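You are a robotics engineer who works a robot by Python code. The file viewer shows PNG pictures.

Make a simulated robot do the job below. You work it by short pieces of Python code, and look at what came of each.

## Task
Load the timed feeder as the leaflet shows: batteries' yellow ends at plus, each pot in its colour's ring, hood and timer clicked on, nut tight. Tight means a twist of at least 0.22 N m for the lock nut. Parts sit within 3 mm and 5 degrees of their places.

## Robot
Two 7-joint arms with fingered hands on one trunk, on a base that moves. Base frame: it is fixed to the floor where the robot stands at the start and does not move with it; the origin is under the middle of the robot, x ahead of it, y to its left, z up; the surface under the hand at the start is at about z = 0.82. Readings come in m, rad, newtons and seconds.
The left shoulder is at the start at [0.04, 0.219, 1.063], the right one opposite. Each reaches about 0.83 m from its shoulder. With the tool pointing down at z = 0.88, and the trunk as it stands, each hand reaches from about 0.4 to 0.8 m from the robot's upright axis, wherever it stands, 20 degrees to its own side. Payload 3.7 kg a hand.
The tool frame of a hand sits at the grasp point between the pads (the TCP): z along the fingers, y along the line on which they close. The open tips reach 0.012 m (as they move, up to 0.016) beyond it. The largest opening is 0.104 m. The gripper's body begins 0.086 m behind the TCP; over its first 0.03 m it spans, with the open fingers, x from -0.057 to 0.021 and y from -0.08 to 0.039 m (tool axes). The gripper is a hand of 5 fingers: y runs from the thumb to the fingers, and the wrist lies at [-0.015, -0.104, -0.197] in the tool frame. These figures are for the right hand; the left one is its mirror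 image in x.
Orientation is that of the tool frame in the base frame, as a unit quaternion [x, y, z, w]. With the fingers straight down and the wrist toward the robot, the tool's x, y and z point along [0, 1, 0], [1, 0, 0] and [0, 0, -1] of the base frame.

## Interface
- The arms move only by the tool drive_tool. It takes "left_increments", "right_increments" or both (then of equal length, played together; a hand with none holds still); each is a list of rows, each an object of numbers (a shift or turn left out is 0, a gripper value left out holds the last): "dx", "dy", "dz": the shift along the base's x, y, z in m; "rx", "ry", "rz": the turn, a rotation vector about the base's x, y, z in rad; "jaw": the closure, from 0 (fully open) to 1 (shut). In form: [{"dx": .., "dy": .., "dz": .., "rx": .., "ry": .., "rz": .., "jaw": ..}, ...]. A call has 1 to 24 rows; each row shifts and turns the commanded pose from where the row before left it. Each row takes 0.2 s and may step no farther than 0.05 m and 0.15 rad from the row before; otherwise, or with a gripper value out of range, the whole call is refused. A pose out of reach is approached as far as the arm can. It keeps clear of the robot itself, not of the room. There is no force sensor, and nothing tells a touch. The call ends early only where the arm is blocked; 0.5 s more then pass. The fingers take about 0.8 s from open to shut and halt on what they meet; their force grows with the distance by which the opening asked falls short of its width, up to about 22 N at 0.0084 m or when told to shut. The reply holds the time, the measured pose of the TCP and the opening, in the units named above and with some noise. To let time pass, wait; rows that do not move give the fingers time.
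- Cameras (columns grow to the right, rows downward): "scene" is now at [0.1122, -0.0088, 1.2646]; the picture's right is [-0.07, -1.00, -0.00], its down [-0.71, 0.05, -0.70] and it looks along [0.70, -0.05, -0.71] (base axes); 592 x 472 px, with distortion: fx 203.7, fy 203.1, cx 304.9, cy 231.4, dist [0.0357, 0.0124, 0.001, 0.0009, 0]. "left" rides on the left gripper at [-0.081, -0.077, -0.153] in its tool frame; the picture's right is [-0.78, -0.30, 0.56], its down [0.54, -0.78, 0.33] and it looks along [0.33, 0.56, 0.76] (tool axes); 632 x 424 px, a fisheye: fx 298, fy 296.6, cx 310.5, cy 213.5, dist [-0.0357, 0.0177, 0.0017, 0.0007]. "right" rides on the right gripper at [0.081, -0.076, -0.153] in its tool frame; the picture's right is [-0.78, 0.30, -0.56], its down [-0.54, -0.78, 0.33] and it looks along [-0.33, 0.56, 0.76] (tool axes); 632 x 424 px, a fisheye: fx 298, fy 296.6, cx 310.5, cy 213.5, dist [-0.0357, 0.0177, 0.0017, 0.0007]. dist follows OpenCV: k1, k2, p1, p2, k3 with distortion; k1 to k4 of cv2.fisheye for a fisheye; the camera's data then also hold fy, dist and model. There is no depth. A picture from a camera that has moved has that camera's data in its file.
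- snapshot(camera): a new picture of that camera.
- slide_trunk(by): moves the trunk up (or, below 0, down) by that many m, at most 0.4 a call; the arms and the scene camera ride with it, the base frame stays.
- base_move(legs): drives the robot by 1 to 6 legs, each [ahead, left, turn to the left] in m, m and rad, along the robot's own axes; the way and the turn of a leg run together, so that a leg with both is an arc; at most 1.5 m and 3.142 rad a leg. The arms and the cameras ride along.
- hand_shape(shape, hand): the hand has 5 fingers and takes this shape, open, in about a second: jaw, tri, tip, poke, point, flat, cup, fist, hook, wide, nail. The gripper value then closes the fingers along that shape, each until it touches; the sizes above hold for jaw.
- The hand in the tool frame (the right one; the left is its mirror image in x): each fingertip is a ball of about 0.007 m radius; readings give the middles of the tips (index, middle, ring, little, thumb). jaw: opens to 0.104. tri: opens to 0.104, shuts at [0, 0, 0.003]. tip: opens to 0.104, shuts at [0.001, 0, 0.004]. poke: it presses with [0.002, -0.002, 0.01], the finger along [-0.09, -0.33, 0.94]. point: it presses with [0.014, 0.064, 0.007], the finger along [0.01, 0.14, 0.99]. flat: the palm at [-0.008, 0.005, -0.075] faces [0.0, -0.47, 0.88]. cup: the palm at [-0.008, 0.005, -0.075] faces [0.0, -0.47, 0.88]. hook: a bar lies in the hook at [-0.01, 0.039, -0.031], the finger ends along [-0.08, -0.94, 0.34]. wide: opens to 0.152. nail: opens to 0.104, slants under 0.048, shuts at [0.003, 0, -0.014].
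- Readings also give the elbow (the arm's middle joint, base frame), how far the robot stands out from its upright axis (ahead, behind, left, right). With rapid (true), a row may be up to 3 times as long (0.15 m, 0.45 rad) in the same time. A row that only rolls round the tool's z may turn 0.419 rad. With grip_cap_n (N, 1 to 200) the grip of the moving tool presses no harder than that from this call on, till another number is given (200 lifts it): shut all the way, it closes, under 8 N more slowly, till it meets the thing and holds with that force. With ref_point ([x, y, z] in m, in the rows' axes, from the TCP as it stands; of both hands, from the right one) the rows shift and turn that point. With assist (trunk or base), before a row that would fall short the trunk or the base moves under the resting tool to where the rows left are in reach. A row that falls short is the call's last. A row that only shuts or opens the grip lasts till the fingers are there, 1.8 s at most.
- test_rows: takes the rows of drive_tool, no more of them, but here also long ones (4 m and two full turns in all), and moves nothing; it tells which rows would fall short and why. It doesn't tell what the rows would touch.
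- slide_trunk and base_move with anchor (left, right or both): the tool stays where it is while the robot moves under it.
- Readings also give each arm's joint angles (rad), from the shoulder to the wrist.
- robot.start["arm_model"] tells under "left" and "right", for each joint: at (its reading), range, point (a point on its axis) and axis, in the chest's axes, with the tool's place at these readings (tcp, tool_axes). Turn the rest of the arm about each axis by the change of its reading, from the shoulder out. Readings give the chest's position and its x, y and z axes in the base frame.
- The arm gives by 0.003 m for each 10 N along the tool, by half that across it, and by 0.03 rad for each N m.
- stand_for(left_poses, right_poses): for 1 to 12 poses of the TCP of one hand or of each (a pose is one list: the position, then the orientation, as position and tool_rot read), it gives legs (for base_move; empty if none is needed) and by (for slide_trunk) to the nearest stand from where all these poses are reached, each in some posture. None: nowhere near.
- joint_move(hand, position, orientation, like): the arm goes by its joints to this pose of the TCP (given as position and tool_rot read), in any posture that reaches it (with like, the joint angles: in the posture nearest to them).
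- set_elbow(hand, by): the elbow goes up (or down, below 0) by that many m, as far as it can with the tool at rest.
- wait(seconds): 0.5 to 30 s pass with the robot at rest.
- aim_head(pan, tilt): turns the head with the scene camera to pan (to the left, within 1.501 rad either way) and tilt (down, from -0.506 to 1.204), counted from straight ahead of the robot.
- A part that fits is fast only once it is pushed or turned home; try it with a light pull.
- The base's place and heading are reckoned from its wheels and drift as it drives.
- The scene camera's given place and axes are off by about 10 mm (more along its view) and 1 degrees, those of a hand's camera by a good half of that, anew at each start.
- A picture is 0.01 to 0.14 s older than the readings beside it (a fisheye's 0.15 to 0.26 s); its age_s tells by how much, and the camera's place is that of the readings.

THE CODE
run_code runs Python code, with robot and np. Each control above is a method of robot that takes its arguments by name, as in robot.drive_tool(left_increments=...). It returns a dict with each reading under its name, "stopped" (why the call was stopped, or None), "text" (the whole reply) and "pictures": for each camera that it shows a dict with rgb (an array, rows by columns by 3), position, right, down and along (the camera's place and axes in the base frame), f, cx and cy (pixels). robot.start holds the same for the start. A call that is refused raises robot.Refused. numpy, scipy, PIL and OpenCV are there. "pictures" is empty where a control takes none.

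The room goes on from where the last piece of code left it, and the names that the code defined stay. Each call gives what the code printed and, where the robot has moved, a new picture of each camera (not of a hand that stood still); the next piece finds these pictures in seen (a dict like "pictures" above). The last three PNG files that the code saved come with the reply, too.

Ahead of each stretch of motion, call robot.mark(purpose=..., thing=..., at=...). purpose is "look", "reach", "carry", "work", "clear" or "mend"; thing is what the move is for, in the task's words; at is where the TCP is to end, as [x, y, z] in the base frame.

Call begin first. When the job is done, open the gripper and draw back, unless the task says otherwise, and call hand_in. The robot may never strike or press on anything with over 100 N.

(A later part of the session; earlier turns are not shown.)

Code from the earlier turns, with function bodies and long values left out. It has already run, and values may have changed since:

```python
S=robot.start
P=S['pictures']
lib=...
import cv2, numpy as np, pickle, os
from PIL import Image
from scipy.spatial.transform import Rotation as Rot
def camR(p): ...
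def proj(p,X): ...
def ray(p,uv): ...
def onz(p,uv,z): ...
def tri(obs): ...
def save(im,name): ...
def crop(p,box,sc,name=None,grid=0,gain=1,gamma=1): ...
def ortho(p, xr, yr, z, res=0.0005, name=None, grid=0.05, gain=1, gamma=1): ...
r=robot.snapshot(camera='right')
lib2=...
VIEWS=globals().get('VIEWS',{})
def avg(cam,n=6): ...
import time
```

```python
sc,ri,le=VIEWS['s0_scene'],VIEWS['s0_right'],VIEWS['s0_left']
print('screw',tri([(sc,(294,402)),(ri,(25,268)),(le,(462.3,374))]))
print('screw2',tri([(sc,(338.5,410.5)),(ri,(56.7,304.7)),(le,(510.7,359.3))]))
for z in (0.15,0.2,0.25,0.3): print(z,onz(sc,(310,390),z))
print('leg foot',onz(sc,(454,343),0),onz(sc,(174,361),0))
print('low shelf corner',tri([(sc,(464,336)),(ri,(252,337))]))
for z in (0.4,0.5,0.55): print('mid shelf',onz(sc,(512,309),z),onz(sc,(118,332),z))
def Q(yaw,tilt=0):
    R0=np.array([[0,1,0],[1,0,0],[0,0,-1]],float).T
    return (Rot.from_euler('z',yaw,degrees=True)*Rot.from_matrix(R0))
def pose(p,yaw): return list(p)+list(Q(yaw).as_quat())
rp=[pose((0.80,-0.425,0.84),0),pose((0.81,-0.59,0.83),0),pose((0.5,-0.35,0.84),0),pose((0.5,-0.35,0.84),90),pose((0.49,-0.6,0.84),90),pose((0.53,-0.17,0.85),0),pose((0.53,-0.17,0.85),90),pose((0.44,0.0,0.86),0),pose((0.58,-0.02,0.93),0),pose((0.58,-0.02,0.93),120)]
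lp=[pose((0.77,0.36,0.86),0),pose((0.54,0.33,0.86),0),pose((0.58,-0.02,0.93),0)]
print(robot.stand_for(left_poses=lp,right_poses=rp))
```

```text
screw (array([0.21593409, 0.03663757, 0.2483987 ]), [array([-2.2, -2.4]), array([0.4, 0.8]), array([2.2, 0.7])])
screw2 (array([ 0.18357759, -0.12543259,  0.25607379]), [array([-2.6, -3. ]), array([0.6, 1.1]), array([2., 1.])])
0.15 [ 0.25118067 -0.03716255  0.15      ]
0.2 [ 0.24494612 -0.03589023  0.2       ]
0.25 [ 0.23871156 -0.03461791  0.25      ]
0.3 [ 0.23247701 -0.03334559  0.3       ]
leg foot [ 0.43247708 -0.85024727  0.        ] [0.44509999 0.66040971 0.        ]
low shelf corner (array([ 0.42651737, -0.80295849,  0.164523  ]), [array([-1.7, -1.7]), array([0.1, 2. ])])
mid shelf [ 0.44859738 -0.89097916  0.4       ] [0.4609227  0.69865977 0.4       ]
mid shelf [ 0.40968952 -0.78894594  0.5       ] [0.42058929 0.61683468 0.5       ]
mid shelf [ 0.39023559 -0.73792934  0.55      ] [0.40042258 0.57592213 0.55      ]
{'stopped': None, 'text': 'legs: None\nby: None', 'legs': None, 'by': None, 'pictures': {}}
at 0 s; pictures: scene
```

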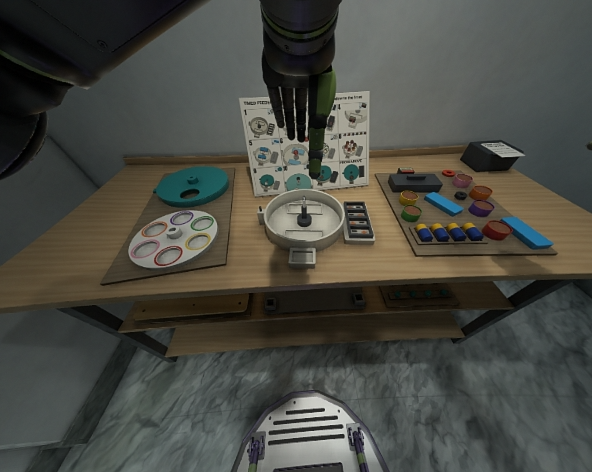

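```python
lib3 = r'''
AM=robot.start['arm_model']
R0=np.array([[0,1,0],[1,0,0],[0,0,-1]],float).T
def TR(yaw,pitch=0,roll=0):
    # yaw about base z (deg); pitch about tool x, roll about tool y
    return (Rot.from_euler('z',yaw,degrees=True)*Rot.from_matrix(R0)*Rot.from_euler('xy',[pitch,roll],degrees=True))
def _rod(a,t):
    K=np.array([[0,-a[2],a[1]],[a[2],0,-a[0]],[-a[1],a[0],0]])
    return np.eye(3)+np.sin(t)*K+(1-np.cos(t))*K@K
_A={h:dict(at=np.array(m['at']),ax=np.array(m['axis'])/np.linalg.norm(m['axis'],axis=1)[:,None],pt=np.array(m['point']),rg=np.array(m['range']),tcp=np.array(m['tcp']),R=Rot.from_matrix(np.array(m['tool_axes']).T).as_matrix()) for h,m in AM.items()}
def fk(h,q,jac=False):
    m=_A[h]; R=np.eye(3); t=np.zeros(3); ax=[];pt=[]
    for i in range(7):
        ax.append(R@m['ax'][i]); pt.append(R@m['pt'][i]+t)
        Ri=_rod(m['ax'][i],q[i]-m['at'][i]); ti=m['pt'][i]-Ri@m['pt'][i]
        t=R@ti+t; R=R@Ri
    p=R@m['tcp']+t; Rt=R@m['R']
    if jac:
        ax=np.array(ax);pt=np.array(pt)
        return p,Rt,np.vstack([np.cross(ax,p-pt).T,ax.T]),pt
    return p,Rt
def ik(h,p,R,q0,it=80,mg=0.04):
    m=_A[h]; q=np.array(q0,float); lo=m['rg'][:,0]+mg; hi=m['rg'][:,1]-mg; mid=(lo+hi)/2
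    for k in range(it):
        pp,RR,J,pt=fk(h,q,True)
        e=np.r_[p-pp,0.3*Rot.from_matrix(R@RR.T).as_rotvec()]
        if np.linalg.norm(e)<2e-4: break
        J=J.copy(); J[3:]*=0.3
        for rep in range(3):
            dq=J.T@np.linalg.solve(J@J.T+4e-4*np.eye(6),e)
            bad=((q<=lo+1e-6)&(dq<0))|((q>=hi-1e-6)&(dq>0))
            if not bad.any(): break
            J[:,bad]=0
        n=np.abs(dq).max()
        if n>0.3: dq*=0.3/n
        q=np.clip(q+dq,lo,hi)
    return q,np.linalg.norm(e),pt
'''
exec(lib3)
rng=np.random.default_rng(0)
def reach(h,p,R,chest,n=6):
    m=_A[h]; best=None
    for i in range(n):
        q0=m['at']+(rng.normal(size=7)*0.6 if i else 0)
        q0=np.clip(q0,m['rg'][:,0]+.05,m['rg'][:,1]-.05)
        q,e,pt=ik(h,np.array(p)-chest,R,q0,50)
        if e<1e-3: return True
    return False
pts={'timer':(0.81,-0.425,0.84),'washer':(0.81,-0.59,0.83),'bat1':(0.5,-0.35,0.84),'bat4':(0.5,-0.48,0.84),'ice2':(0.49,-0.61,0.84),'orange':(0.66,-0.62,0.84),'hood':(0.745,-0.42,0.86),'bay1':(0.52,-0.17,0.85),'bay4':(0.63,-0.18,0.85),'tslot':(0.44,0,0.86),'spin':(0.58,-0.02,0.93)}
yaws=list(range(-120,181,30))
for chest in ([0.11,-0.12,1.06],[0.11,-0.12,1.16],[0.11,-0.2,1.1]):
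    print(chest,yaws)
    for k,p in pts.items():
        print('%7s'%k,''.join(' #' if reach('right',p,TR(y).as_matrix(),np.array(chest),4) else ' .' for y in yaws))
    for k,p in {'lid':(0.77,0.36,0.86),'car':(0.54,0.33,0.86),'spin':(0.58,-0.02,0.95)}.items():
        print('L%6s'%k,''.join(' #' if reach('left',p,TR(y).as_matrix(),np.array(chest),4) else ' .' for y in yaws))
```

```text
[0.11, -0.12, 1.06] [-120, -90, -60, -30, 0, 30, 60, 90, 120, 150, 180]
  timer  . . # # . # . . . . .
 washer  . . . # . . . . . . .
   bat1  . . # # # # # # # # #
   bat4  # # # # # # # # # # #
   ice2  # # # # # # # # # # .
 orange  # # # # # # # . . . .
   hood  . # # # # # # . . . .
   bay1  . # # . . . # # # # #
   bay4  # . # # # # # . # # .
  tslot  . . . # # . # # # # .
   spin  . . # . # # # . # # .
L   lid  . . . . # # # . . . .
L   car  # # # # # # # # # # .
L  spin  # # # # # # # # # # #
[0.11, -0.12, 1.16] [-120, -90, -60, -30, 0, 30, 60, 90, 120, 150, 180]
  timer  . . # # # # . . . . .
 washer  . . . . . . . . . . .
   bat1  . . # # # # # # # # #
   bat4  # # # # # # # # # # #
   ice2  # # # # # # # # # # .
 orange  . # # # # # . . . . .
   hood  . # # # # # # . . . .
   bay1  # . # # # # # # # # #
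   bay4  # # . # # # # # # # .
  tslot  . . . # . # # # # # #
   spin  . . . # # . # # # # .
L   lid  . . . . # # # . . . .
L   car  # # # # # # # # # # .
L  spin  # # # # # # # # # # #
[0.11, -0.2, 1.1] [-120, -90, -60, -30, 0, 30, 60, 90, 120, 150, 180]
  timer  . . . # # # . . . . .
 washer  . . # # # . . . . . .
   bat1  . . # # # # # # # # #
   bat4  . # # # # # # # # # #
   ice2  # # # # # # # # # # #
 orange  . # # # # # # # . . .
   hood  . . . # # # # . . . .
   bay1  . . # . # # . # # # #
   bay4  . . . # # . # # # . .
  tslot  . . . . # # # # # # .
   spin  . . . . # # # # . . .
L   lid  . . . . . # . . . . .
L   car  # # # # # # # # # # #
L  spin  # # # # # # # # # # #
at 0 s; pictures: none, as the robot has not moved
```

```python
def pose(p,yaw,pitch=0,roll=0): return [float(v) for v in list(p)+list(TR(yaw,pitch,roll).as_quat())]
print('lid',onz(sc,(191.5,177.5),0.865),onz(sc,(191.5,177.5),0.875),'car',onz(sc,(172.5,229.5),0.865))
def ok(h,p,yaw,b):
    q=np.array(p)-np.array([b[0],b[1],0])
    r=robot.stand_for(**{h+'_poses':[pose(q,yaw)]})
    if r['legs'] is None: return ' x'
    if len(r['legs'])==0: return ' #' if not r['by'] else ' t'
    return ' .'
yaws=[-90,-60,-30,0,30,60,90,120,180]
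t=time.time()
for b in ([0.12,-0.17],):
    print(b,yaws)
    for k,p in pts.items():
        print('%7s'%k,''.join(ok('right',p,y,b) for y in yaws),round(time.time()-t))
    for k,p in {'lid':(0.76,0.36,0.86),'car':(0.54,0.33,0.86),'spin':(0.58,-0.02,0.95)}.items():
        print('L%6s'%k,''.join(ok('left',p,y,b) for y in yaws))
```

```text
lid [0.80818092 0.36148495 0.865     ] [0.79076398 0.35221856 0.875     ] car [0.53558656 0.32706508 0.865     ]
[0.12, -0.17] [-90, -60, -30, 0, 30, 60, 90, 120, 180]
  timer  . . . . . . . . . 4
 washer  . . . . . . . . . 8
   bat1  # # # # # # # # # 10
   bat4  # # # # # # # # # 12
   ice2  # # # # # # # . # 15
 orange  . # # # . . . . . 18
   hood  . . # # . . . . . 21
   bay1  t # # # # # # # . 23
   bay4  . . # # # # # . . 26
  tslot  . . . # # # # # . 28
   spin  . . . t # # . . . 30
L   lid  . . . . . . . . .
L   car  . . # # # # # # .
L  spin  # # # # # # # t .
at 0 s; pictures: scene
```

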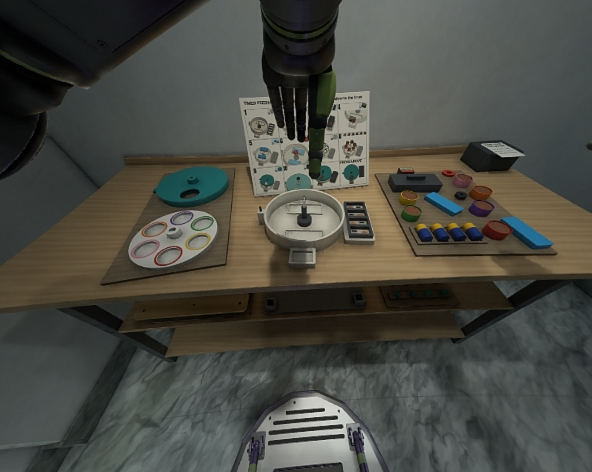

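```python
lib4 = r'''
CMD={}
def row(dp,dr,jaw=None):
    d=dict(dx=float(dp[0]),dy=float(dp[1]),dz=float(dp[2]),rx=float(dr[0]),ry=float(dr[1]),rz=float(dr[2]))
    if jaw is not None: d['jaw']=float(jaw)
    return d
def test(h,wps,p0=None,Rr=None):
    p,R=CMD[h] if p0 is None else (p0,Rr)
    rows=[]
    for q,Rq in wps:
        q=np.array(q,float); rows.append(row(q-p,(Rq*R.inv()).as_rotvec())); p,R=q,Rq
    return robot.test_rows(**{h+'_increments':rows})['text']
'''
exec(lib4)
for h in ('left','right'): CMD[h]=(np.array(S[h+'_position']),Rot.from_quat(S[h+'_tool_rot']))
b=np.array([0.12,-0.17,0])
for k,y in (('timer',0),('timer',-20),('washer',-30),('spin',0),('spin',-30),('spin',90),('spin',120),('tslot',0),('bay4',90),('bay1',-90),('bay2',-90)):
    if k not in pts: continue
    print(k,y,test('right',[(np.array(pts[k])-b+[0,0,0.1],TR(y)),(np.array(pts[k])-b,TR(y))]))
print(test('left',[(np.array([0.79,0.35,0.865])-b,TR(20))]))
```

```text
timer 0 right hand would fall short: row 1, 2 (row 1: joint 1, 2 at its end (1 is at the shoulder); short by 0.019 m and 0.0 rad; another posture of the arm reaches the last pose; with assist the robot looks for a place from which the rows are in reach)
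right fingertips at the last pose, as now bent (base frame): [[0.748, -0.248, 0.839], [0.749, -0.265, 0.838], [0.749, -0.282, 0.842], [0.747, -0.297, 0.861], [0.631, -0.254, 0.84]]
timer -20 right hand would fall short: row 1, 2 (row 1: joint 1, 2 at its end (1 is at the shoulder); short by 0.034 m and 0.035 rad; another posture of the arm reaches the last pose; with assist the robot looks for a place from which the rows are in reach)
right fingertips at the last pose, as now bent (base frame): [[0.746, -0.268, 0.839], [0.741, -0.285, 0.838], [0.735, -0.301, 0.842], [0.728, -0.314, 0.861], [0.634, -0.234, 0.84]]
washer -30 right hand would fall short: row 1, 2 (row 1: joint 1, 2 at its end (1 is at the shoulder); short by 0.004 m and 0.0 rad; another posture of the arm reaches the last pose; with assist the robot looks for a place from which the rows are in reach)
right fingertips at the last pose, as now bent (base frame): [[0.743, -0.443, 0.829], [0.735, -0.458, 0.828], [0.727, -0.473, 0.832], [0.717, -0.485, 0.851], [0.639, -0.389, 0.83]]
spin 0 right hand would fall short: row 1, 2 (row 1: joint 2 at its end (1 is at the shoulder); short by 0.231 m and 0.0 rad; the last pose is in reach with the trunk moved by 0.05 m; with assist the robot looks for a place from which the rows are in reach)
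right fingertips at the last pose, as now bent (base frame): [[0.518, 0.157, 0.929], [0.519, 0.14, 0.928], [0.519, 0.123, 0.932], [0.517, 0.108, 0.951], [0.401, 0.151, 0.93]]
spin -30 right hand would fall short: row 1, 2 (row 1: joint 2 at its end (1 is at the shoulder); short by 0.263 m and 0.227 rad; the last pose is in reach with the trunk moved by 0.05 m; with assist the robot looks for a place from which the rows are in reach)
right fingertips at the last pose, as now bent (base frame): [[0.513, 0.127, 0.929], [0.505, 0.112, 0.928], [0.497, 0.097, 0.932], [0.487, 0.085, 0.951], [0.409, 0.181, 0.93]]
spin 90 right hand would fall short: row 1, 2 (row 1: joint 2 at its end (1 is at the shoulder); short by 0.167 m and 0.436 rad; the last pose is in reach with the trunk moved by 0.05 m; with assist the robot looks for a place from which the rows are in reach)
right fingertips at the last pose, as now bent (base frame): [[0.454, 0.209, 0.929], [0.471, 0.21, 0.928], [0.488, 0.21, 0.932], [0.503, 0.208, 0.951], [0.46, 0.092, 0.93]]
spin 120 right hand would fall short: row 1, 2 (row 1: joint 2 at its end (1 is at the shoulder); short by 0.181 m and 0.611 rad; the last pose is in reach with the trunk moved by 0.05 m; with assist the robot looks for a place from which the rows are in reach)
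right fingertips at the last pose, as now bent (base frame): [[0.426, 0.198, 0.929], [0.44, 0.208, 0.928], [0.455, 0.216, 0.932], [0.469, 0.222, 0.951], [0.489, 0.1, 0.93]]
tslot 0 right hand would fall short: row 1, 2 (row 1: joint 2 at its end (1 is at the shoulder); short by 0.247 m and 0.0 rad; another posture of the arm reaches the last pose; with assist the robot looks for a place from which the rows are in reach)
right fingertips at the last pose, as now bent (base frame): [[0.378, 0.177, 0.859], [0.379, 0.16, 0.858], [0.379, 0.143, 0.862], [0.377, 0.128, 0.881], [0.261, 0.171, 0.86]]
bay4 90 right hand would fall short: row 1, 2 (row 1: joint 1, 2 at its end (1 is at the shoulder); short by 0.05 m and 0.157 rad; another posture of the arm reaches the last pose; with assist the robot looks for a place from which the rows are in reach)
right fingertips at the last pose, as now bent (base frame): [[0.504, 0.049, 0.849], [0.521, 0.05, 0.848], [0.538, 0.05, 0.852], [0.553, 0.048, 0.871], [0.51, -0.068, 0.85]]
bay1 -90 right hand would fall short: row 1, 2 (row 1: joint 2, 6 at its end (1 is at the shoulder); short by 0.177 m and 0.593 rad; the last pose is in reach with the trunk moved by 0.05 m; with assist the robot looks for a place from which the rows are in reach)
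right fingertips at the last pose, as now bent (base frame): [[0.406, -0.057, 0.849], [0.388, -0.058, 0.848], [0.372, -0.058, 0.852], [0.357, -0.056, 0.871], [0.4, 0.06, 0.85]]
every row is in reach
left fingertips at the last pose, as now bent (base frame): [[0.725, 0.535, 0.863], [0.72, 0.551, 0.862], [0.715, 0.568, 0.866], [0.707, 0.581, 0.885], [0.613, 0.501, 0.864]]
at 0 s; pictures: scene
```

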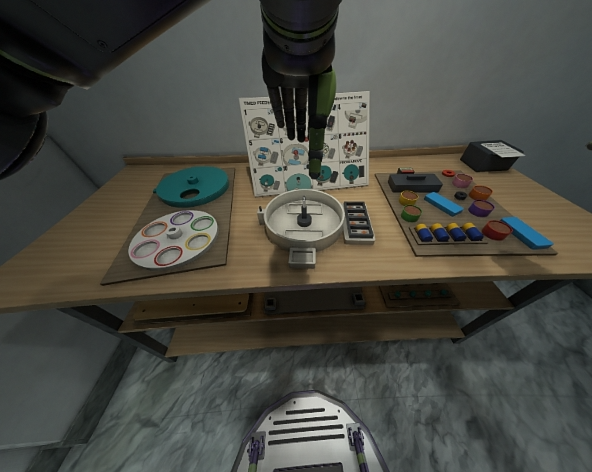

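```python
print(fk('right',_A['left']['at']))
def wristc(h):
    m=_A[h]; 
    # closest point of axes 5,6,7
    A=np.zeros((3,3));b=np.zeros(3)
    for i in (4,5,6):
        M=np.eye(3)-np.outer(m['ax'][i],m['ax'][i]); A+=M; b+=M@m['pt'][i]
    w=np.linalg.solve(A,b)
    A=np.zeros((3,3));b=np.zeros(3)
    for i in (0,1,2):
        M=np.eye(3)-np.outer(m['ax'][i],m['ax'][i]); A+=M; b+=M@m['pt'][i]
    s=np.linalg.solve(A,b)
    return w,s,m['R'].T@(w-m['tcp']),m['R'].T@m['ax'][6]
print(wristc('right'))
for q4 in (0.035,0.2,0.4,0.6,0.8,1.0,2.5):
    q=_A['right']['at'].copy(); q[3]=q4; p,R=fk('right',q); w=p+R@wristc('right')[2]; print(q4,np.linalg.norm(w-wristc('right')[1]))
def sols(h,p,R,chest):
    out=[]
    q=np.array([1.4,0.6,-1.2,1.2,1.3,-1.4,0.8])
    q,e,pt=ik(h,np.array(p)-chest,R,q,100,0.02)
    if e>1e-3:
        for i in range(6):
            q,e,pt=ik(h,np.array(p)-chest,R,np.array([1.4,0.6,-1.2,1.2,1.3,-1.4,0.8])+rng.normal(size=7)*0.5,60,0.02)
            if e<1e-3: break
    if e>1e-3: return None
    rg=_A[h]['rg']
    # nullspace: maximise min margin
    def sc_(q): return np.sum(np.exp(-5*(q-rg[:,0]))*[1,1,1,.3,1,1,1]+np.exp(-5*(rg[:,1]-q)))
    for k in range(25):
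        J=fk(h,q,True)[2]; n=np.linalg.svd(J)[2][-1]
        c=[sc_(q+s*0.1*n) for s in (-1,0,1)]; s=np.argmin(c)-1
        if s==0: break
        q2,e,pt2=ik(h,np.array(p)-chest,R,q+s*0.1*n,10,0.02)
        if e>1e-3: break
        q,pt=q2,pt2
    return q,pt[3]+chest
for chest in ([0.125,-0.17,1.12],):
    chest=np.array(chest)
    for k,ys in (('bat1',(-90,0,90)),('bat4',(-90,0,90)),('bay1',(-90,0,90)),('bay4',(-90,0,90)),('hood',(0,-30)),('timer',(0,)),('tslot',(0,)),('washer',(-30,)),('orange',(-30,0,30)),('spin',(-30,0,30,60,90,120,150))):
        for y in ys:
            s=sols('right',pts[k],TR(y).as_matrix(),chest)
            print(k,y,None if s is None else (np.round(s[0],2),np.round(s[1],2)))
```

```text
(array([0.42345537, 0.03066631, 0.05779027]), array([[ 9.65711187e-04,  9.99999534e-01, -4.54167598e-06],
       [ 9.99999479e-01, -9.65712638e-04, -3.31042719e-04],
       [-3.31046950e-04, -4.22198196e-06, -9.99999945e-01]]))
(array([ 0.25588552, -0.45775718,  0.24308972]), array([ 0.0392193 , -0.21689895,  0.00108407]), array([-0.0149673 , -0.1044991 , -0.19720554]), array([-6.55974539e-05,  6.01852379e-01,  7.98607356e-01]))
0.035 0.6106127917681315
0.2 0.6109520397704132
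0.4 0.6058022966750689
0.6 0.5946095691545404
0.8 0.5774862702892716
1.0 0.554604466285944
2.5 0.23141595202427062
bat1 -90 None
bat1 0 (array([ 1.35,  1.04, -1.71,  2.44,  0.59, -1.39,  1.54]), array([ 0.34, -0.65,  1.08]))
bat1 90 (array([ 1.09,  1.11, -1.27,  1.99,  1.8 , -1.07, -0.85]), array([ 0.31, -0.66,  1.05]))
bat4 -90 (array([ 1.79,  0.88, -2.15,  2.13,  1.27, -1.77,  2.82]), array([ 0.38, -0.62,  1.16]))
bat4 0 (array([ 0.64,  1.5 , -0.97,  2.37,  0.72, -1.01,  1.09]), array([ 0.2, -0.7,  1.1]))
bat4 90 (array([ 0.95,  1.33, -1.12,  1.8 ,  2.02, -1.21, -1.28]), array([ 0.24, -0.69,  1.08]))
bay1 -90 (array([ 2.  , -0.29, -2.31,  1.5 ,  2.1 , -1.47,  2.98]), array([ 0.44, -0.28,  1.23]))
bay1 0 (array([ 1.65,  0.28, -1.92,  2.13,  0.85, -1.48,  1.98]), array([ 0.47, -0.46,  1.14]))
bay1 90 (array([ 1.29,  0.59, -1.47,  1.87,  1.56, -0.97, -0.37]), array([ 0.43, -0.55,  1.05]))
bay4 -90 (array([ 1.7 , -0.19, -2.1 ,  1.01,  1.7 , -1.77,  2.69]), array([ 0.47, -0.31,  1.15]))
bay4 0 (array([ 1.51,  0.35, -1.74,  1.78,  0.82, -1.35,  1.57]), array([ 0.47, -0.48,  1.1 ]))
bay4 90 (array([ 1.31,  0.44, -1.4 ,  1.37,  1.76, -1.08, -0.76]), array([ 0.45, -0.5 ,  1.05]))
hood 0 (array([ 1.32,  0.78, -1.39,  1.45,  0.96, -1.06,  0.77]), array([ 0.4 , -0.6 ,  1.07]))
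hood -30 (array([ 1.48,  0.67, -1.63,  1.43,  0.87, -1.3 ,  1.42]), array([ 0.42, -0.57,  1.1 ]))
timer 0 (array([ 1.32,  0.58, -1.37,  1.03,  1.05, -0.94,  0.55]), array([ 0.43, -0.55,  1.06]))
tslot 0 (array([ 1.58, -0.31, -1.78,  1.78,  0.98, -1.69,  2.12]), array([ 0.46, -0.27,  1.12]))
washer -30 (array([ 1.3 ,  0.65, -1.31,  0.78,  0.91, -0.99,  0.79]), array([ 0.42, -0.56,  1.06]))
orange -30 (array([ 1.21,  1.21, -1.38,  1.62,  0.86, -1.09,  1.11]), array([ 0.29, -0.68,  1.08]))
orange 0 (array([ 1.02,  1.25, -1.13,  1.52,  1.23, -0.85,  0.31]), array([ 0.27, -0.68,  1.07]))
orange 30 (array([ 0.98,  1.18, -1.  ,  1.26,  1.72, -0.97, -0.62]), array([ 0.28, -0.67,  1.05]))
spin -30 (array([ 1.81, -0.33, -1.81,  1.26,  1.33, -1.66,  2.09]), array([ 0.45, -0.27,  1.19]))
spin 0 (array([ 1.75, -0.13, -1.72,  1.52,  1.11, -1.47,  1.72]), array([ 0.47, -0.32,  1.17]))
spin 30 (array([ 1.61,  0.04, -1.59,  1.62,  1.03, -1.25,  1.17]), array([ 0.48, -0.38,  1.13]))
spin 60 (array([ 1.55,  0.12, -1.52,  1.56,  1.28, -1.02,  0.46]), array([ 0.48, -0.41,  1.11]))
spin 90 (array([ 1.56,  0.09, -1.54,  1.33,  1.79, -0.99, -0.4 ]), array([ 0.48, -0.4 ,  1.12]))
spin 120 (array([ 1.54, -0.07, -1.49,  0.97,  2.07, -1.32, -1.12]), array([ 0.48, -0.34,  1.11]))
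spin 150 None
at 0 s; pictures: none, as the robot has not moved
```

```python
print(onz(ri,(20,255),0.1),onz(ri,(40,264),0.1),onz(le,(480,351),0.1),onz(le,(460,364),0.1))
LOG=[]
def note(r,tag=''):
    global ST
    ST=r; LOG.append((tag,{k:v for k,v in r.items() if k!='pictures'}))
    if r.get('stopped'): print('STOPPED',r['stopped'])
robot.mark(purpose='reach',thing='batteries',at=[0.50,-0.35,0.95])
r=robot.slide_trunk(by=0.06); note(r,'trunk')
r=robot.base_move(legs=[[0.125,-0.15,0.0]]); note(r,'base')
print(r['text'])
for c in ['scene','right','left']: VIEWS['s1_'+c]=avg(c,6)
```

```text
[0.23363843 0.14543196 0.1       ] [0.2566748  0.05264126 0.1       ] [ 0.25440524 -0.03033684  0.1       ] [0.2443267  0.05809229 0.1       ]
t: 3.5
left_position: [0.5529, -0.1833, 1.1778]
left_tool_rot: [0.707, 0.707, -0.001, -0.002]
left_opening: 0.1036
left_shape: jaw
left_fingertips: [[-0.006, 0.0581, 0.0027], [0.0111, 0.0591, 0.0041], [0.0291, 0.0597, 0.0002], [0.0429, 0.0567, -0.0186], [0.0002, -0.0591, 0.0015]]
left_joint angles: [2.0, 0.175, -1.194, 1.646, 1.374, -1.918, 1.398]
left_elbow: [0.4506, 0.1063, 1.2598]
right_position: [0.4895, -0.6003, 1.1655]
right_tool_rot: [0.706, 0.708, 0.001, -0.002]
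right_opening: 0.1034
right_shape: jaw
right_fingertips: [[0.0063, 0.0577, 0.0027], [-0.011, 0.0583, 0.0042], [-0.0278, 0.0588, -0.0002], [-0.0429, 0.0572, -0.0196], [-0.0002, -0.0593, 0.0024]]
right_joint angles: [0.442, 1.785, 0.237, 1.826, 1.782, -1.546, 0.298]
right_elbow: [0.153, -0.6806, 1.1954]
trunk travel left (down, up): [-0.359, 0.112]
robot x, y, heading: [0.1294, -0.1558, 0.003]
stands out: [0.502, 0.369, 0.317, 0.598]
chest position: [0.1287, -0.1545, 1.1217]
chest axes: [[1.0, -0.0006, -0.0013], [0.0006, 1.0, 0.0026], [0.0013, -0.0026, 1.0]]
head pan, tilt: [-0.066, 0.794]
at 3 s; pictures: scene, right, left
```

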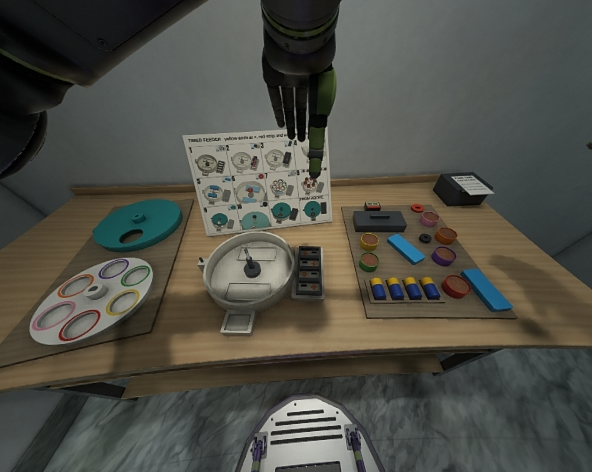

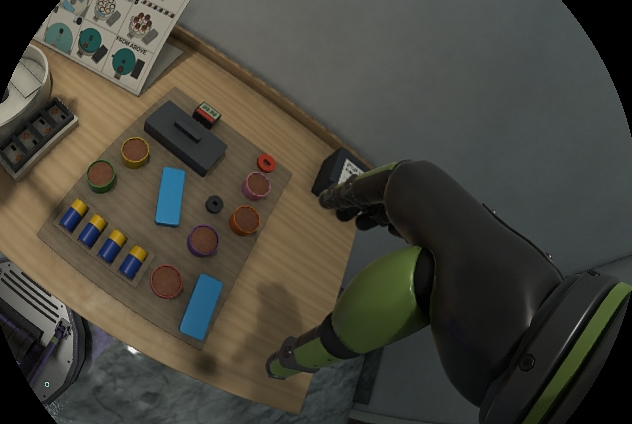

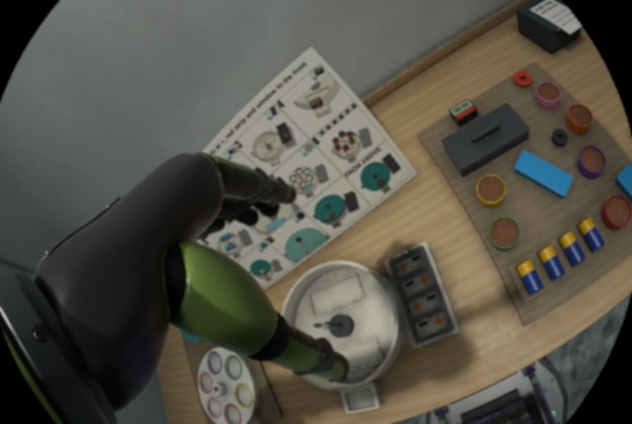

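```python
lib5 = r'''
from scipy.spatial.transform import Slerp
from scipy.interpolate import PchipInterpolator
JAW=globals().get('JAW',{'left':0.0,'right':0.0})
def meas(h,r=None):
    r=r or ST
    return np.array(r[h+'_position']),Rot.from_quat(r[h+'_tool_rot'])
def sync(h): CMD[h]=meas(h)
def yawof(R):
    m=R.as_matrix(); return np.degrees(np.arctan2(m[1,1],m[0,1]))
def plan(h,wps,v=0.04,w=0.13,jaw=None,jaw_span=(0,1),vend=0.35,vstart=0.5,blend=0.0):
    """wps: list of (pos,Rot). rows along the polyline (corners rounded by blend), eased at both ends"""
    p,R=CMD[h]; Ps=[p]; Rs=[R]
    for q,Rq in wps: Ps.append(np.array(q,float)); Rs.append(Rq)
    Ps=np.array(Ps); 
    seg=np.array([max(np.linalg.norm(Ps[i+1]-Ps[i])/v,(Rs[i+1]*Rs[i].inv()).magnitude()/w,1e-6) for i in range(len(wps))])
    T=np.r_[0,np.cumsum(seg)]; L=T[-1]
    sl=Slerp(T,Rot.concatenate(Rs))
    def pos(t):
        f=lambda s:np.array([np.interp(s,T,Ps[:,k]) for k in range(3)])
        b=min(blend,t,L-t)
        if b<=1e-6: return f(t)
        return np.mean([f(s) for s in np.linspace(t-b,t+b,9)],0)
    n=1
    while True:
        sp=np.ones(n)
        if n>=2: sp[-1]=vend
        if n>=3: sp[0]=vstart
        if n>=5: sp[-2]=(1+vend)/2
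        if sp.sum()>=L-1e-9: break
        n+=1
    ts=np.minimum(np.cumsum(sp)/sp.sum()*L,L)
    rows=[]; pp,RR=p,R; j0=JAW[h]
    for t in ts:
        q=pos(t); Rq=sl([t])[0]; j=None
        if jaw is not None:
            a=np.clip((t/L-jaw_span[0])/(jaw_span[1]-jaw_span[0]),0,1); j=j0+(jaw-j0)*a
        rows.append(row(q-pp,(Rq*RR.inv()).as_rotvec(),j)); pp,RR=q,Rq
    return rows
def _acc(h,rows):
    p,R=CMD[h]
    for d in rows:
        p=p+np.array([d.get('dx',0),d.get('dy',0),d.get('dz',0)]); R=Rot.from_rotvec([d.get('rx',0),d.get('ry',0),d.get('rz',0)])*R
        if 'jaw' in d: JAW[h]=d['jaw']
    CMD[h]=(p,R)
def show(h):
    p,R=meas(h); pc,Rc=CMD[h]
    print(h,'t',ST['t'],'pos',np.round(p,4),'yaw %.1f'%yawof(R),'err mm',np.round((p-pc)*1000,1),'rot mrad',np.round((R*Rc.inv()).as_rotvec()*1000),'open',ST[h+'_opening'],'q',np.round(ST[h+'_joint angles'],2))
def drive(h,rows,check=True,**kw):
    for i in range(0,len(rows),24):
        ch=rows[i:i+24]
        if check:
            t=robot.test_rows(**{h+'_increments':ch})['text']
            if 'every row is in reach' not in t:
                print('NOT RUN:',t); return None
        r=robot.drive_tool(**{h+'_increments':ch},**kw); note(r,'drive '+h); _acc(h,ch)
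        if r.get('stopped'): print(r['text']); break
    show(h); return r
def go(h,wps,check=True,kw={},**k): return drive(h,plan(h,wps,**k),check,**kw)
def grab(name,cams=('right',),n=5):
    for c in cams:
        p=avg(c,n); p['st']={k:v for k,v in ST.items() if k!='pictures'}; VIEWS[name+'_'+c]=p
    pickle.dump(VIEWS,open('views.pkl','wb'))
'''
exec(lib5)
for c in ['scene','right','left']:
    VIEWS['s1_'+c]['st']={k:v for k,v in ST.items() if k!='pictures'}; VIEWS['s0_'+c]['st']={k:v for k,v in S.items() if k not in('pictures','arm_model')}
sync('left'); sync('right')
robot.mark(purpose='reach',thing='carousel',at=[0.48,0.22,1.03])
r=go('left',[((0.48,0.22,1.03),TR(-40))],v=0.045)
if r is not None:
    robot.mark(purpose='reach',thing='battery',at=[0.49,-0.35,0.97])
    r=robot.hand_shape(shape='tri',hand='right'); note(r,'shape'); print(r['right_fingertips'])
    r=robot.joint_move(hand='right',position=[0.495,-0.35,0.97],orientation=list(TR(88).as_quat()),like=[1.2,1.0,-1.4,2.0,1.7,-1.2,-0.7]); note(r,'jm')
    CMD['right']=(np.array([0.495,-0.35,0.97]),TR(88)); show('right'); print(r['text'])
    grab('s2',('scene','right','left'),6)
```

```text
left t 6.6 pos [0.4783 0.222  1.0322] yaw -39.9 err mm [-1.7  2.   2.2] rot mrad [-0. -4.  1.] open 0.1039 q [ 1.58  1.7  -1.2   2.05  1.95 -1.29 -0.31]
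[[0.01, 0.0578, 0.0035], [-0.0089, 0.0597, 0.0037], [-0.0244, -0.0073, -0.0531], [-0.0362, -0.009, -0.0563], [-0.0002, -0.0593, 0.0024]]
right t 11.0 pos [ 0.4949 -0.3492  0.9693] yaw 87.8 err mm [-0.1  0.8 -0.7] rot mrad [-4. -2. -3.] open 0.102 q [ 1.34  1.17 -1.13  2.05  1.99 -1.3  -0.68]
t: 11.0
left_position: [0.4799, 0.2215, 1.0321]
left_tool_rot: [0.906, 0.423, 0.002, 0.001]
left_opening: 0.1039
left_shape: jaw
left_fingertips: [[-0.006, 0.0581, 0.0027], [0.0111, 0.0591, 0.0041], [0.0291, 0.0597, 0.0002], [0.0429, 0.0567, -0.0186], [0.0002, -0.0591, 0.0015]]
left_joint angles: [1.653, 1.691, -1.255, 2.047, 1.941, -1.306, -0.302]
left_elbow: [0.1482, 0.3832, 1.1268]
right_position: [0.4949, -0.3492, 0.9693]
right_tool_rot: [0.019, 1.0, -0.002, 0.001]
right_opening: 0.102
right_shape: tri
right_fingertips: [[0.01, 0.0578, 0.0035], [-0.0089, 0.0597, 0.0037], [-0.0256, -0.0068, -0.0549], [-0.0362, -0.0093, -0.0614], [0.0007, -0.0596, 0.0022]]
right_joint angles: [1.34, 1.173, -1.131, 2.047, 1.993, -1.304, -0.681]
right_elbow: [0.3038, -0.6547, 1.0985]
trunk travel left (down, up): [-0.359, 0.112]
robot x, y, heading: [0.1293, -0.1557, 0.003]
stands out: [0.434, 0.37, 0.599, 0.577]
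chest position: [0.1273, -0.1502, 1.1198]
chest axes: [[1.0, -0.0006, -0.0005], [0.0006, 1.0, -0.0005], [0.0005, 0.0005, 1.0]]
head pan, tilt: [-0.066, 0.794]
at 11 s; pictures: scene, right, left
```

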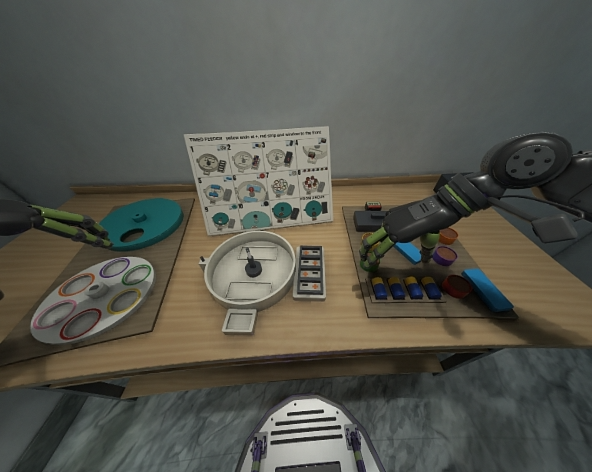

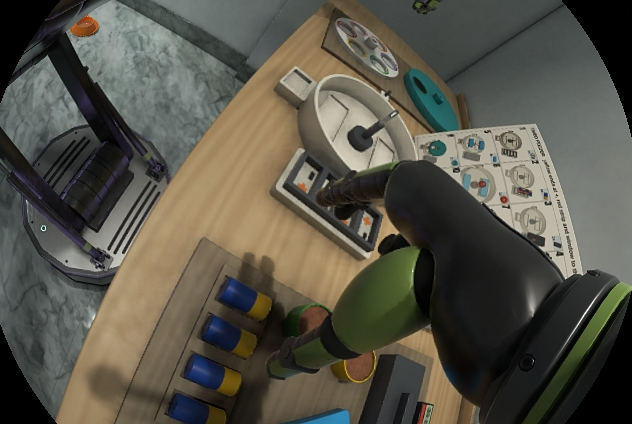

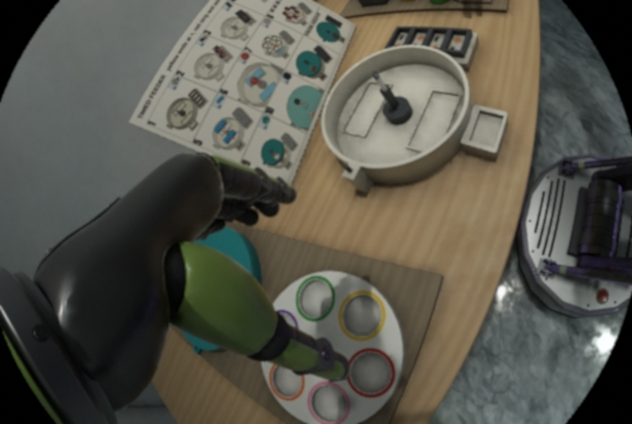

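```python
crop(VIEWS['s2_scene'],(180,120,340,240),9,'a.png',grid=10)
c=crop(VIEWS['s2_right'],(410,115,590,285),7); save(np.rot90(c,1),'b.png')
crop(VIEWS['s2_right'],(260,55,430,265),6,'c.png',grid=10)
```

```text
at 11 s; pictures: a.png, b.png, c.png
```

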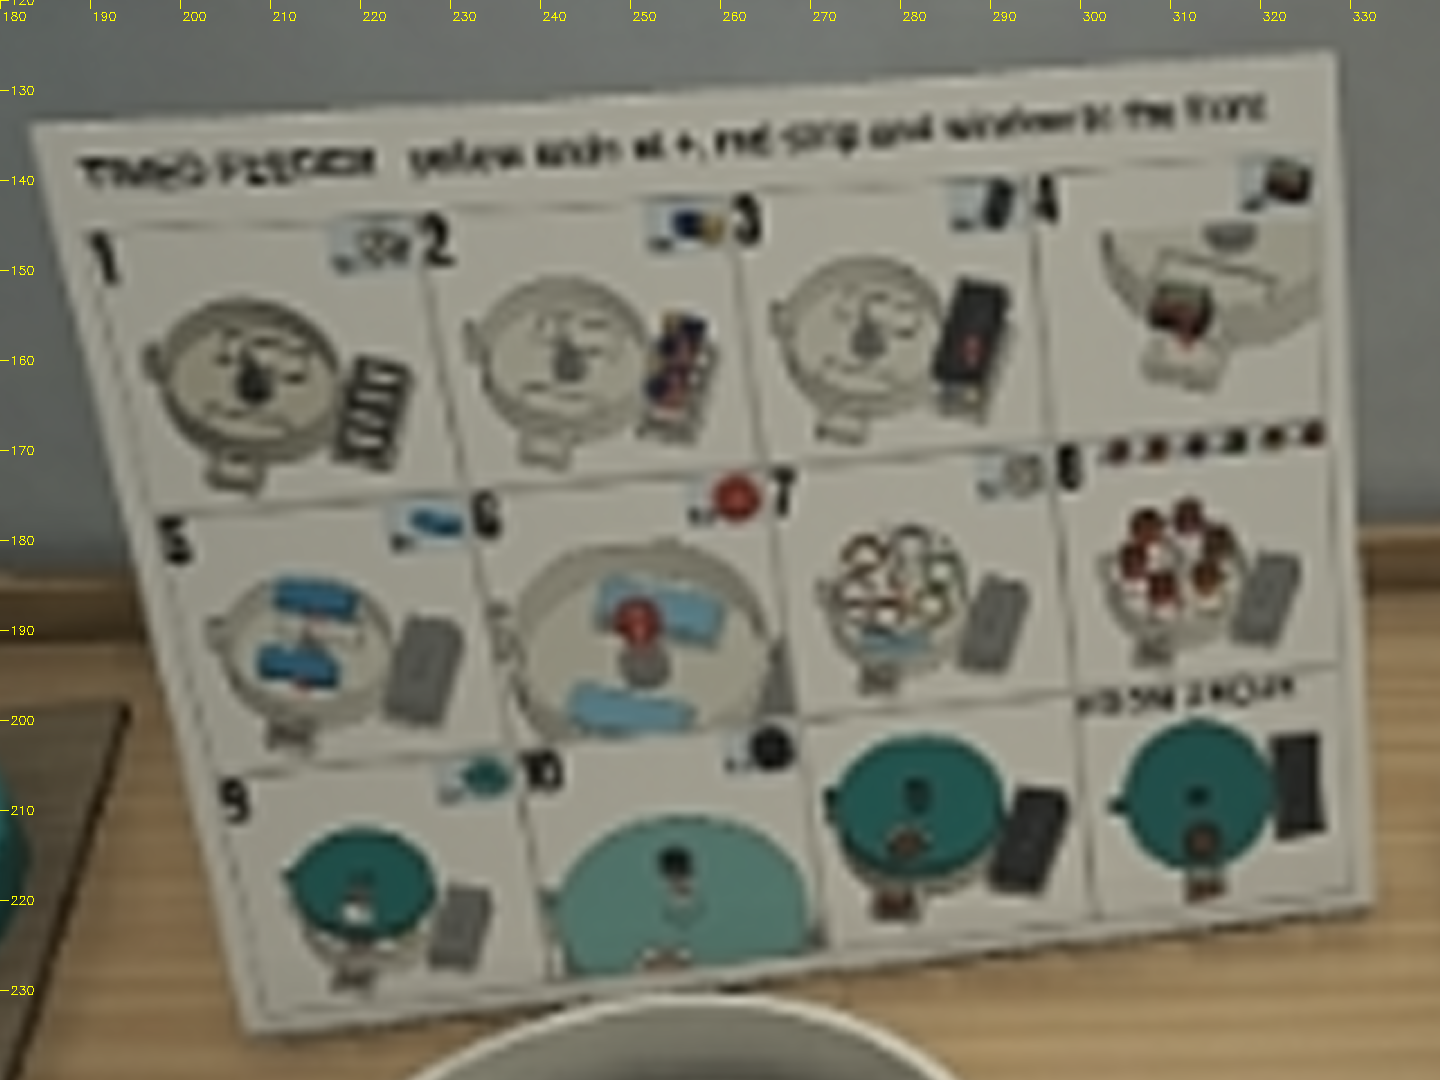

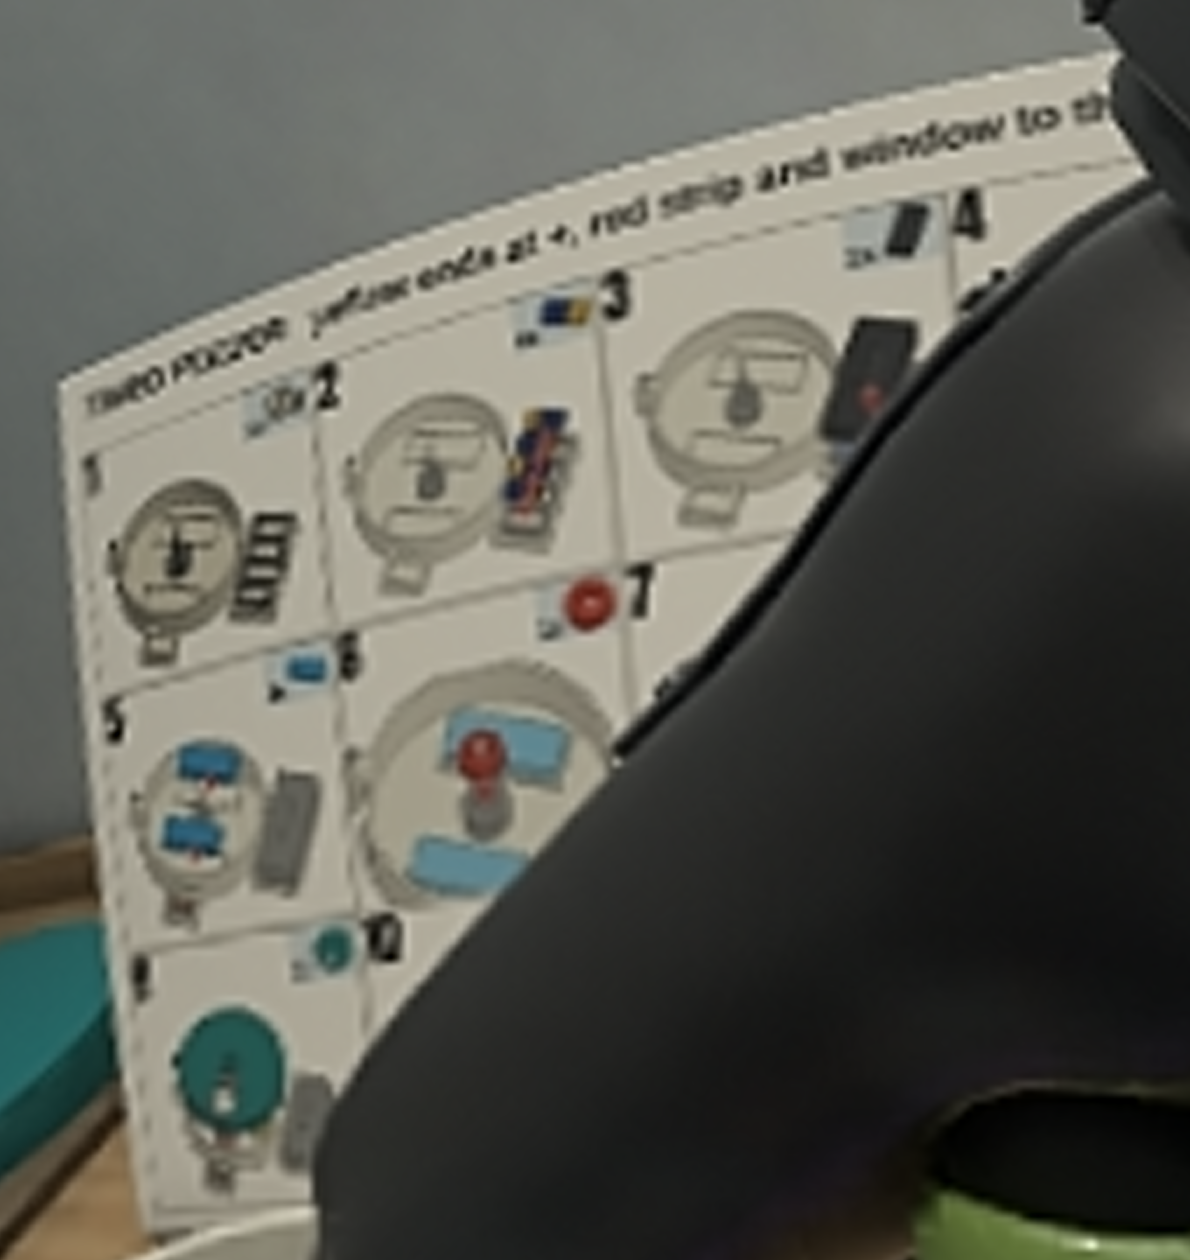

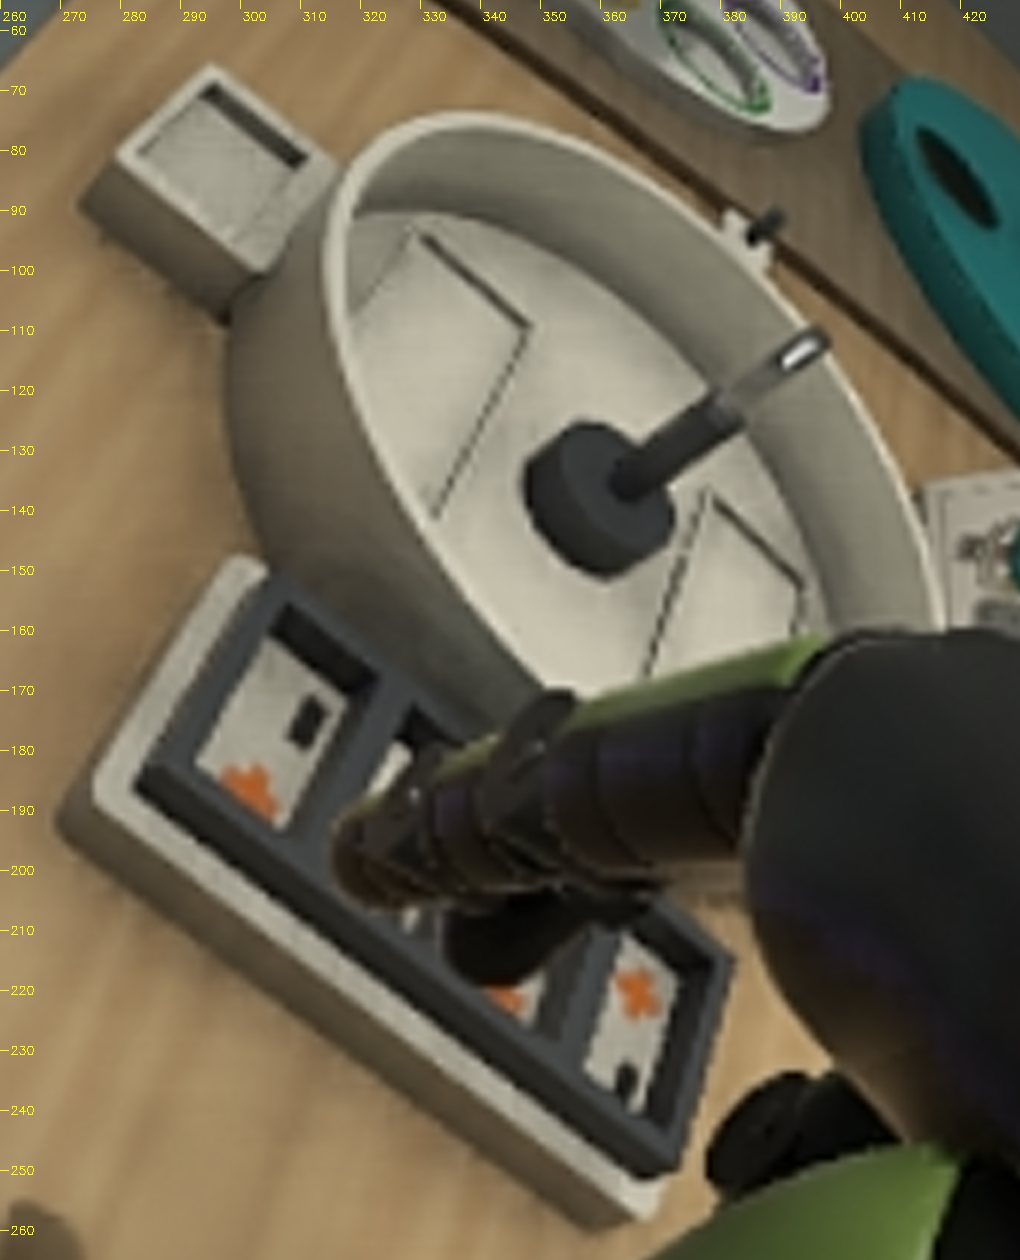

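```python
crop(VIEWS['s0_right'],(0,10,190,165),8,'a.png',grid=10)
crop(VIEWS['s0_right'],(140,70,380,325),5,'b.png',grid=10)
crop(VIEWS['s1_right'],(0,80,300,355),4.5,'c.png',grid=10)
```

```text
at 11 s; pictures: a.png, b.png, c.png
```

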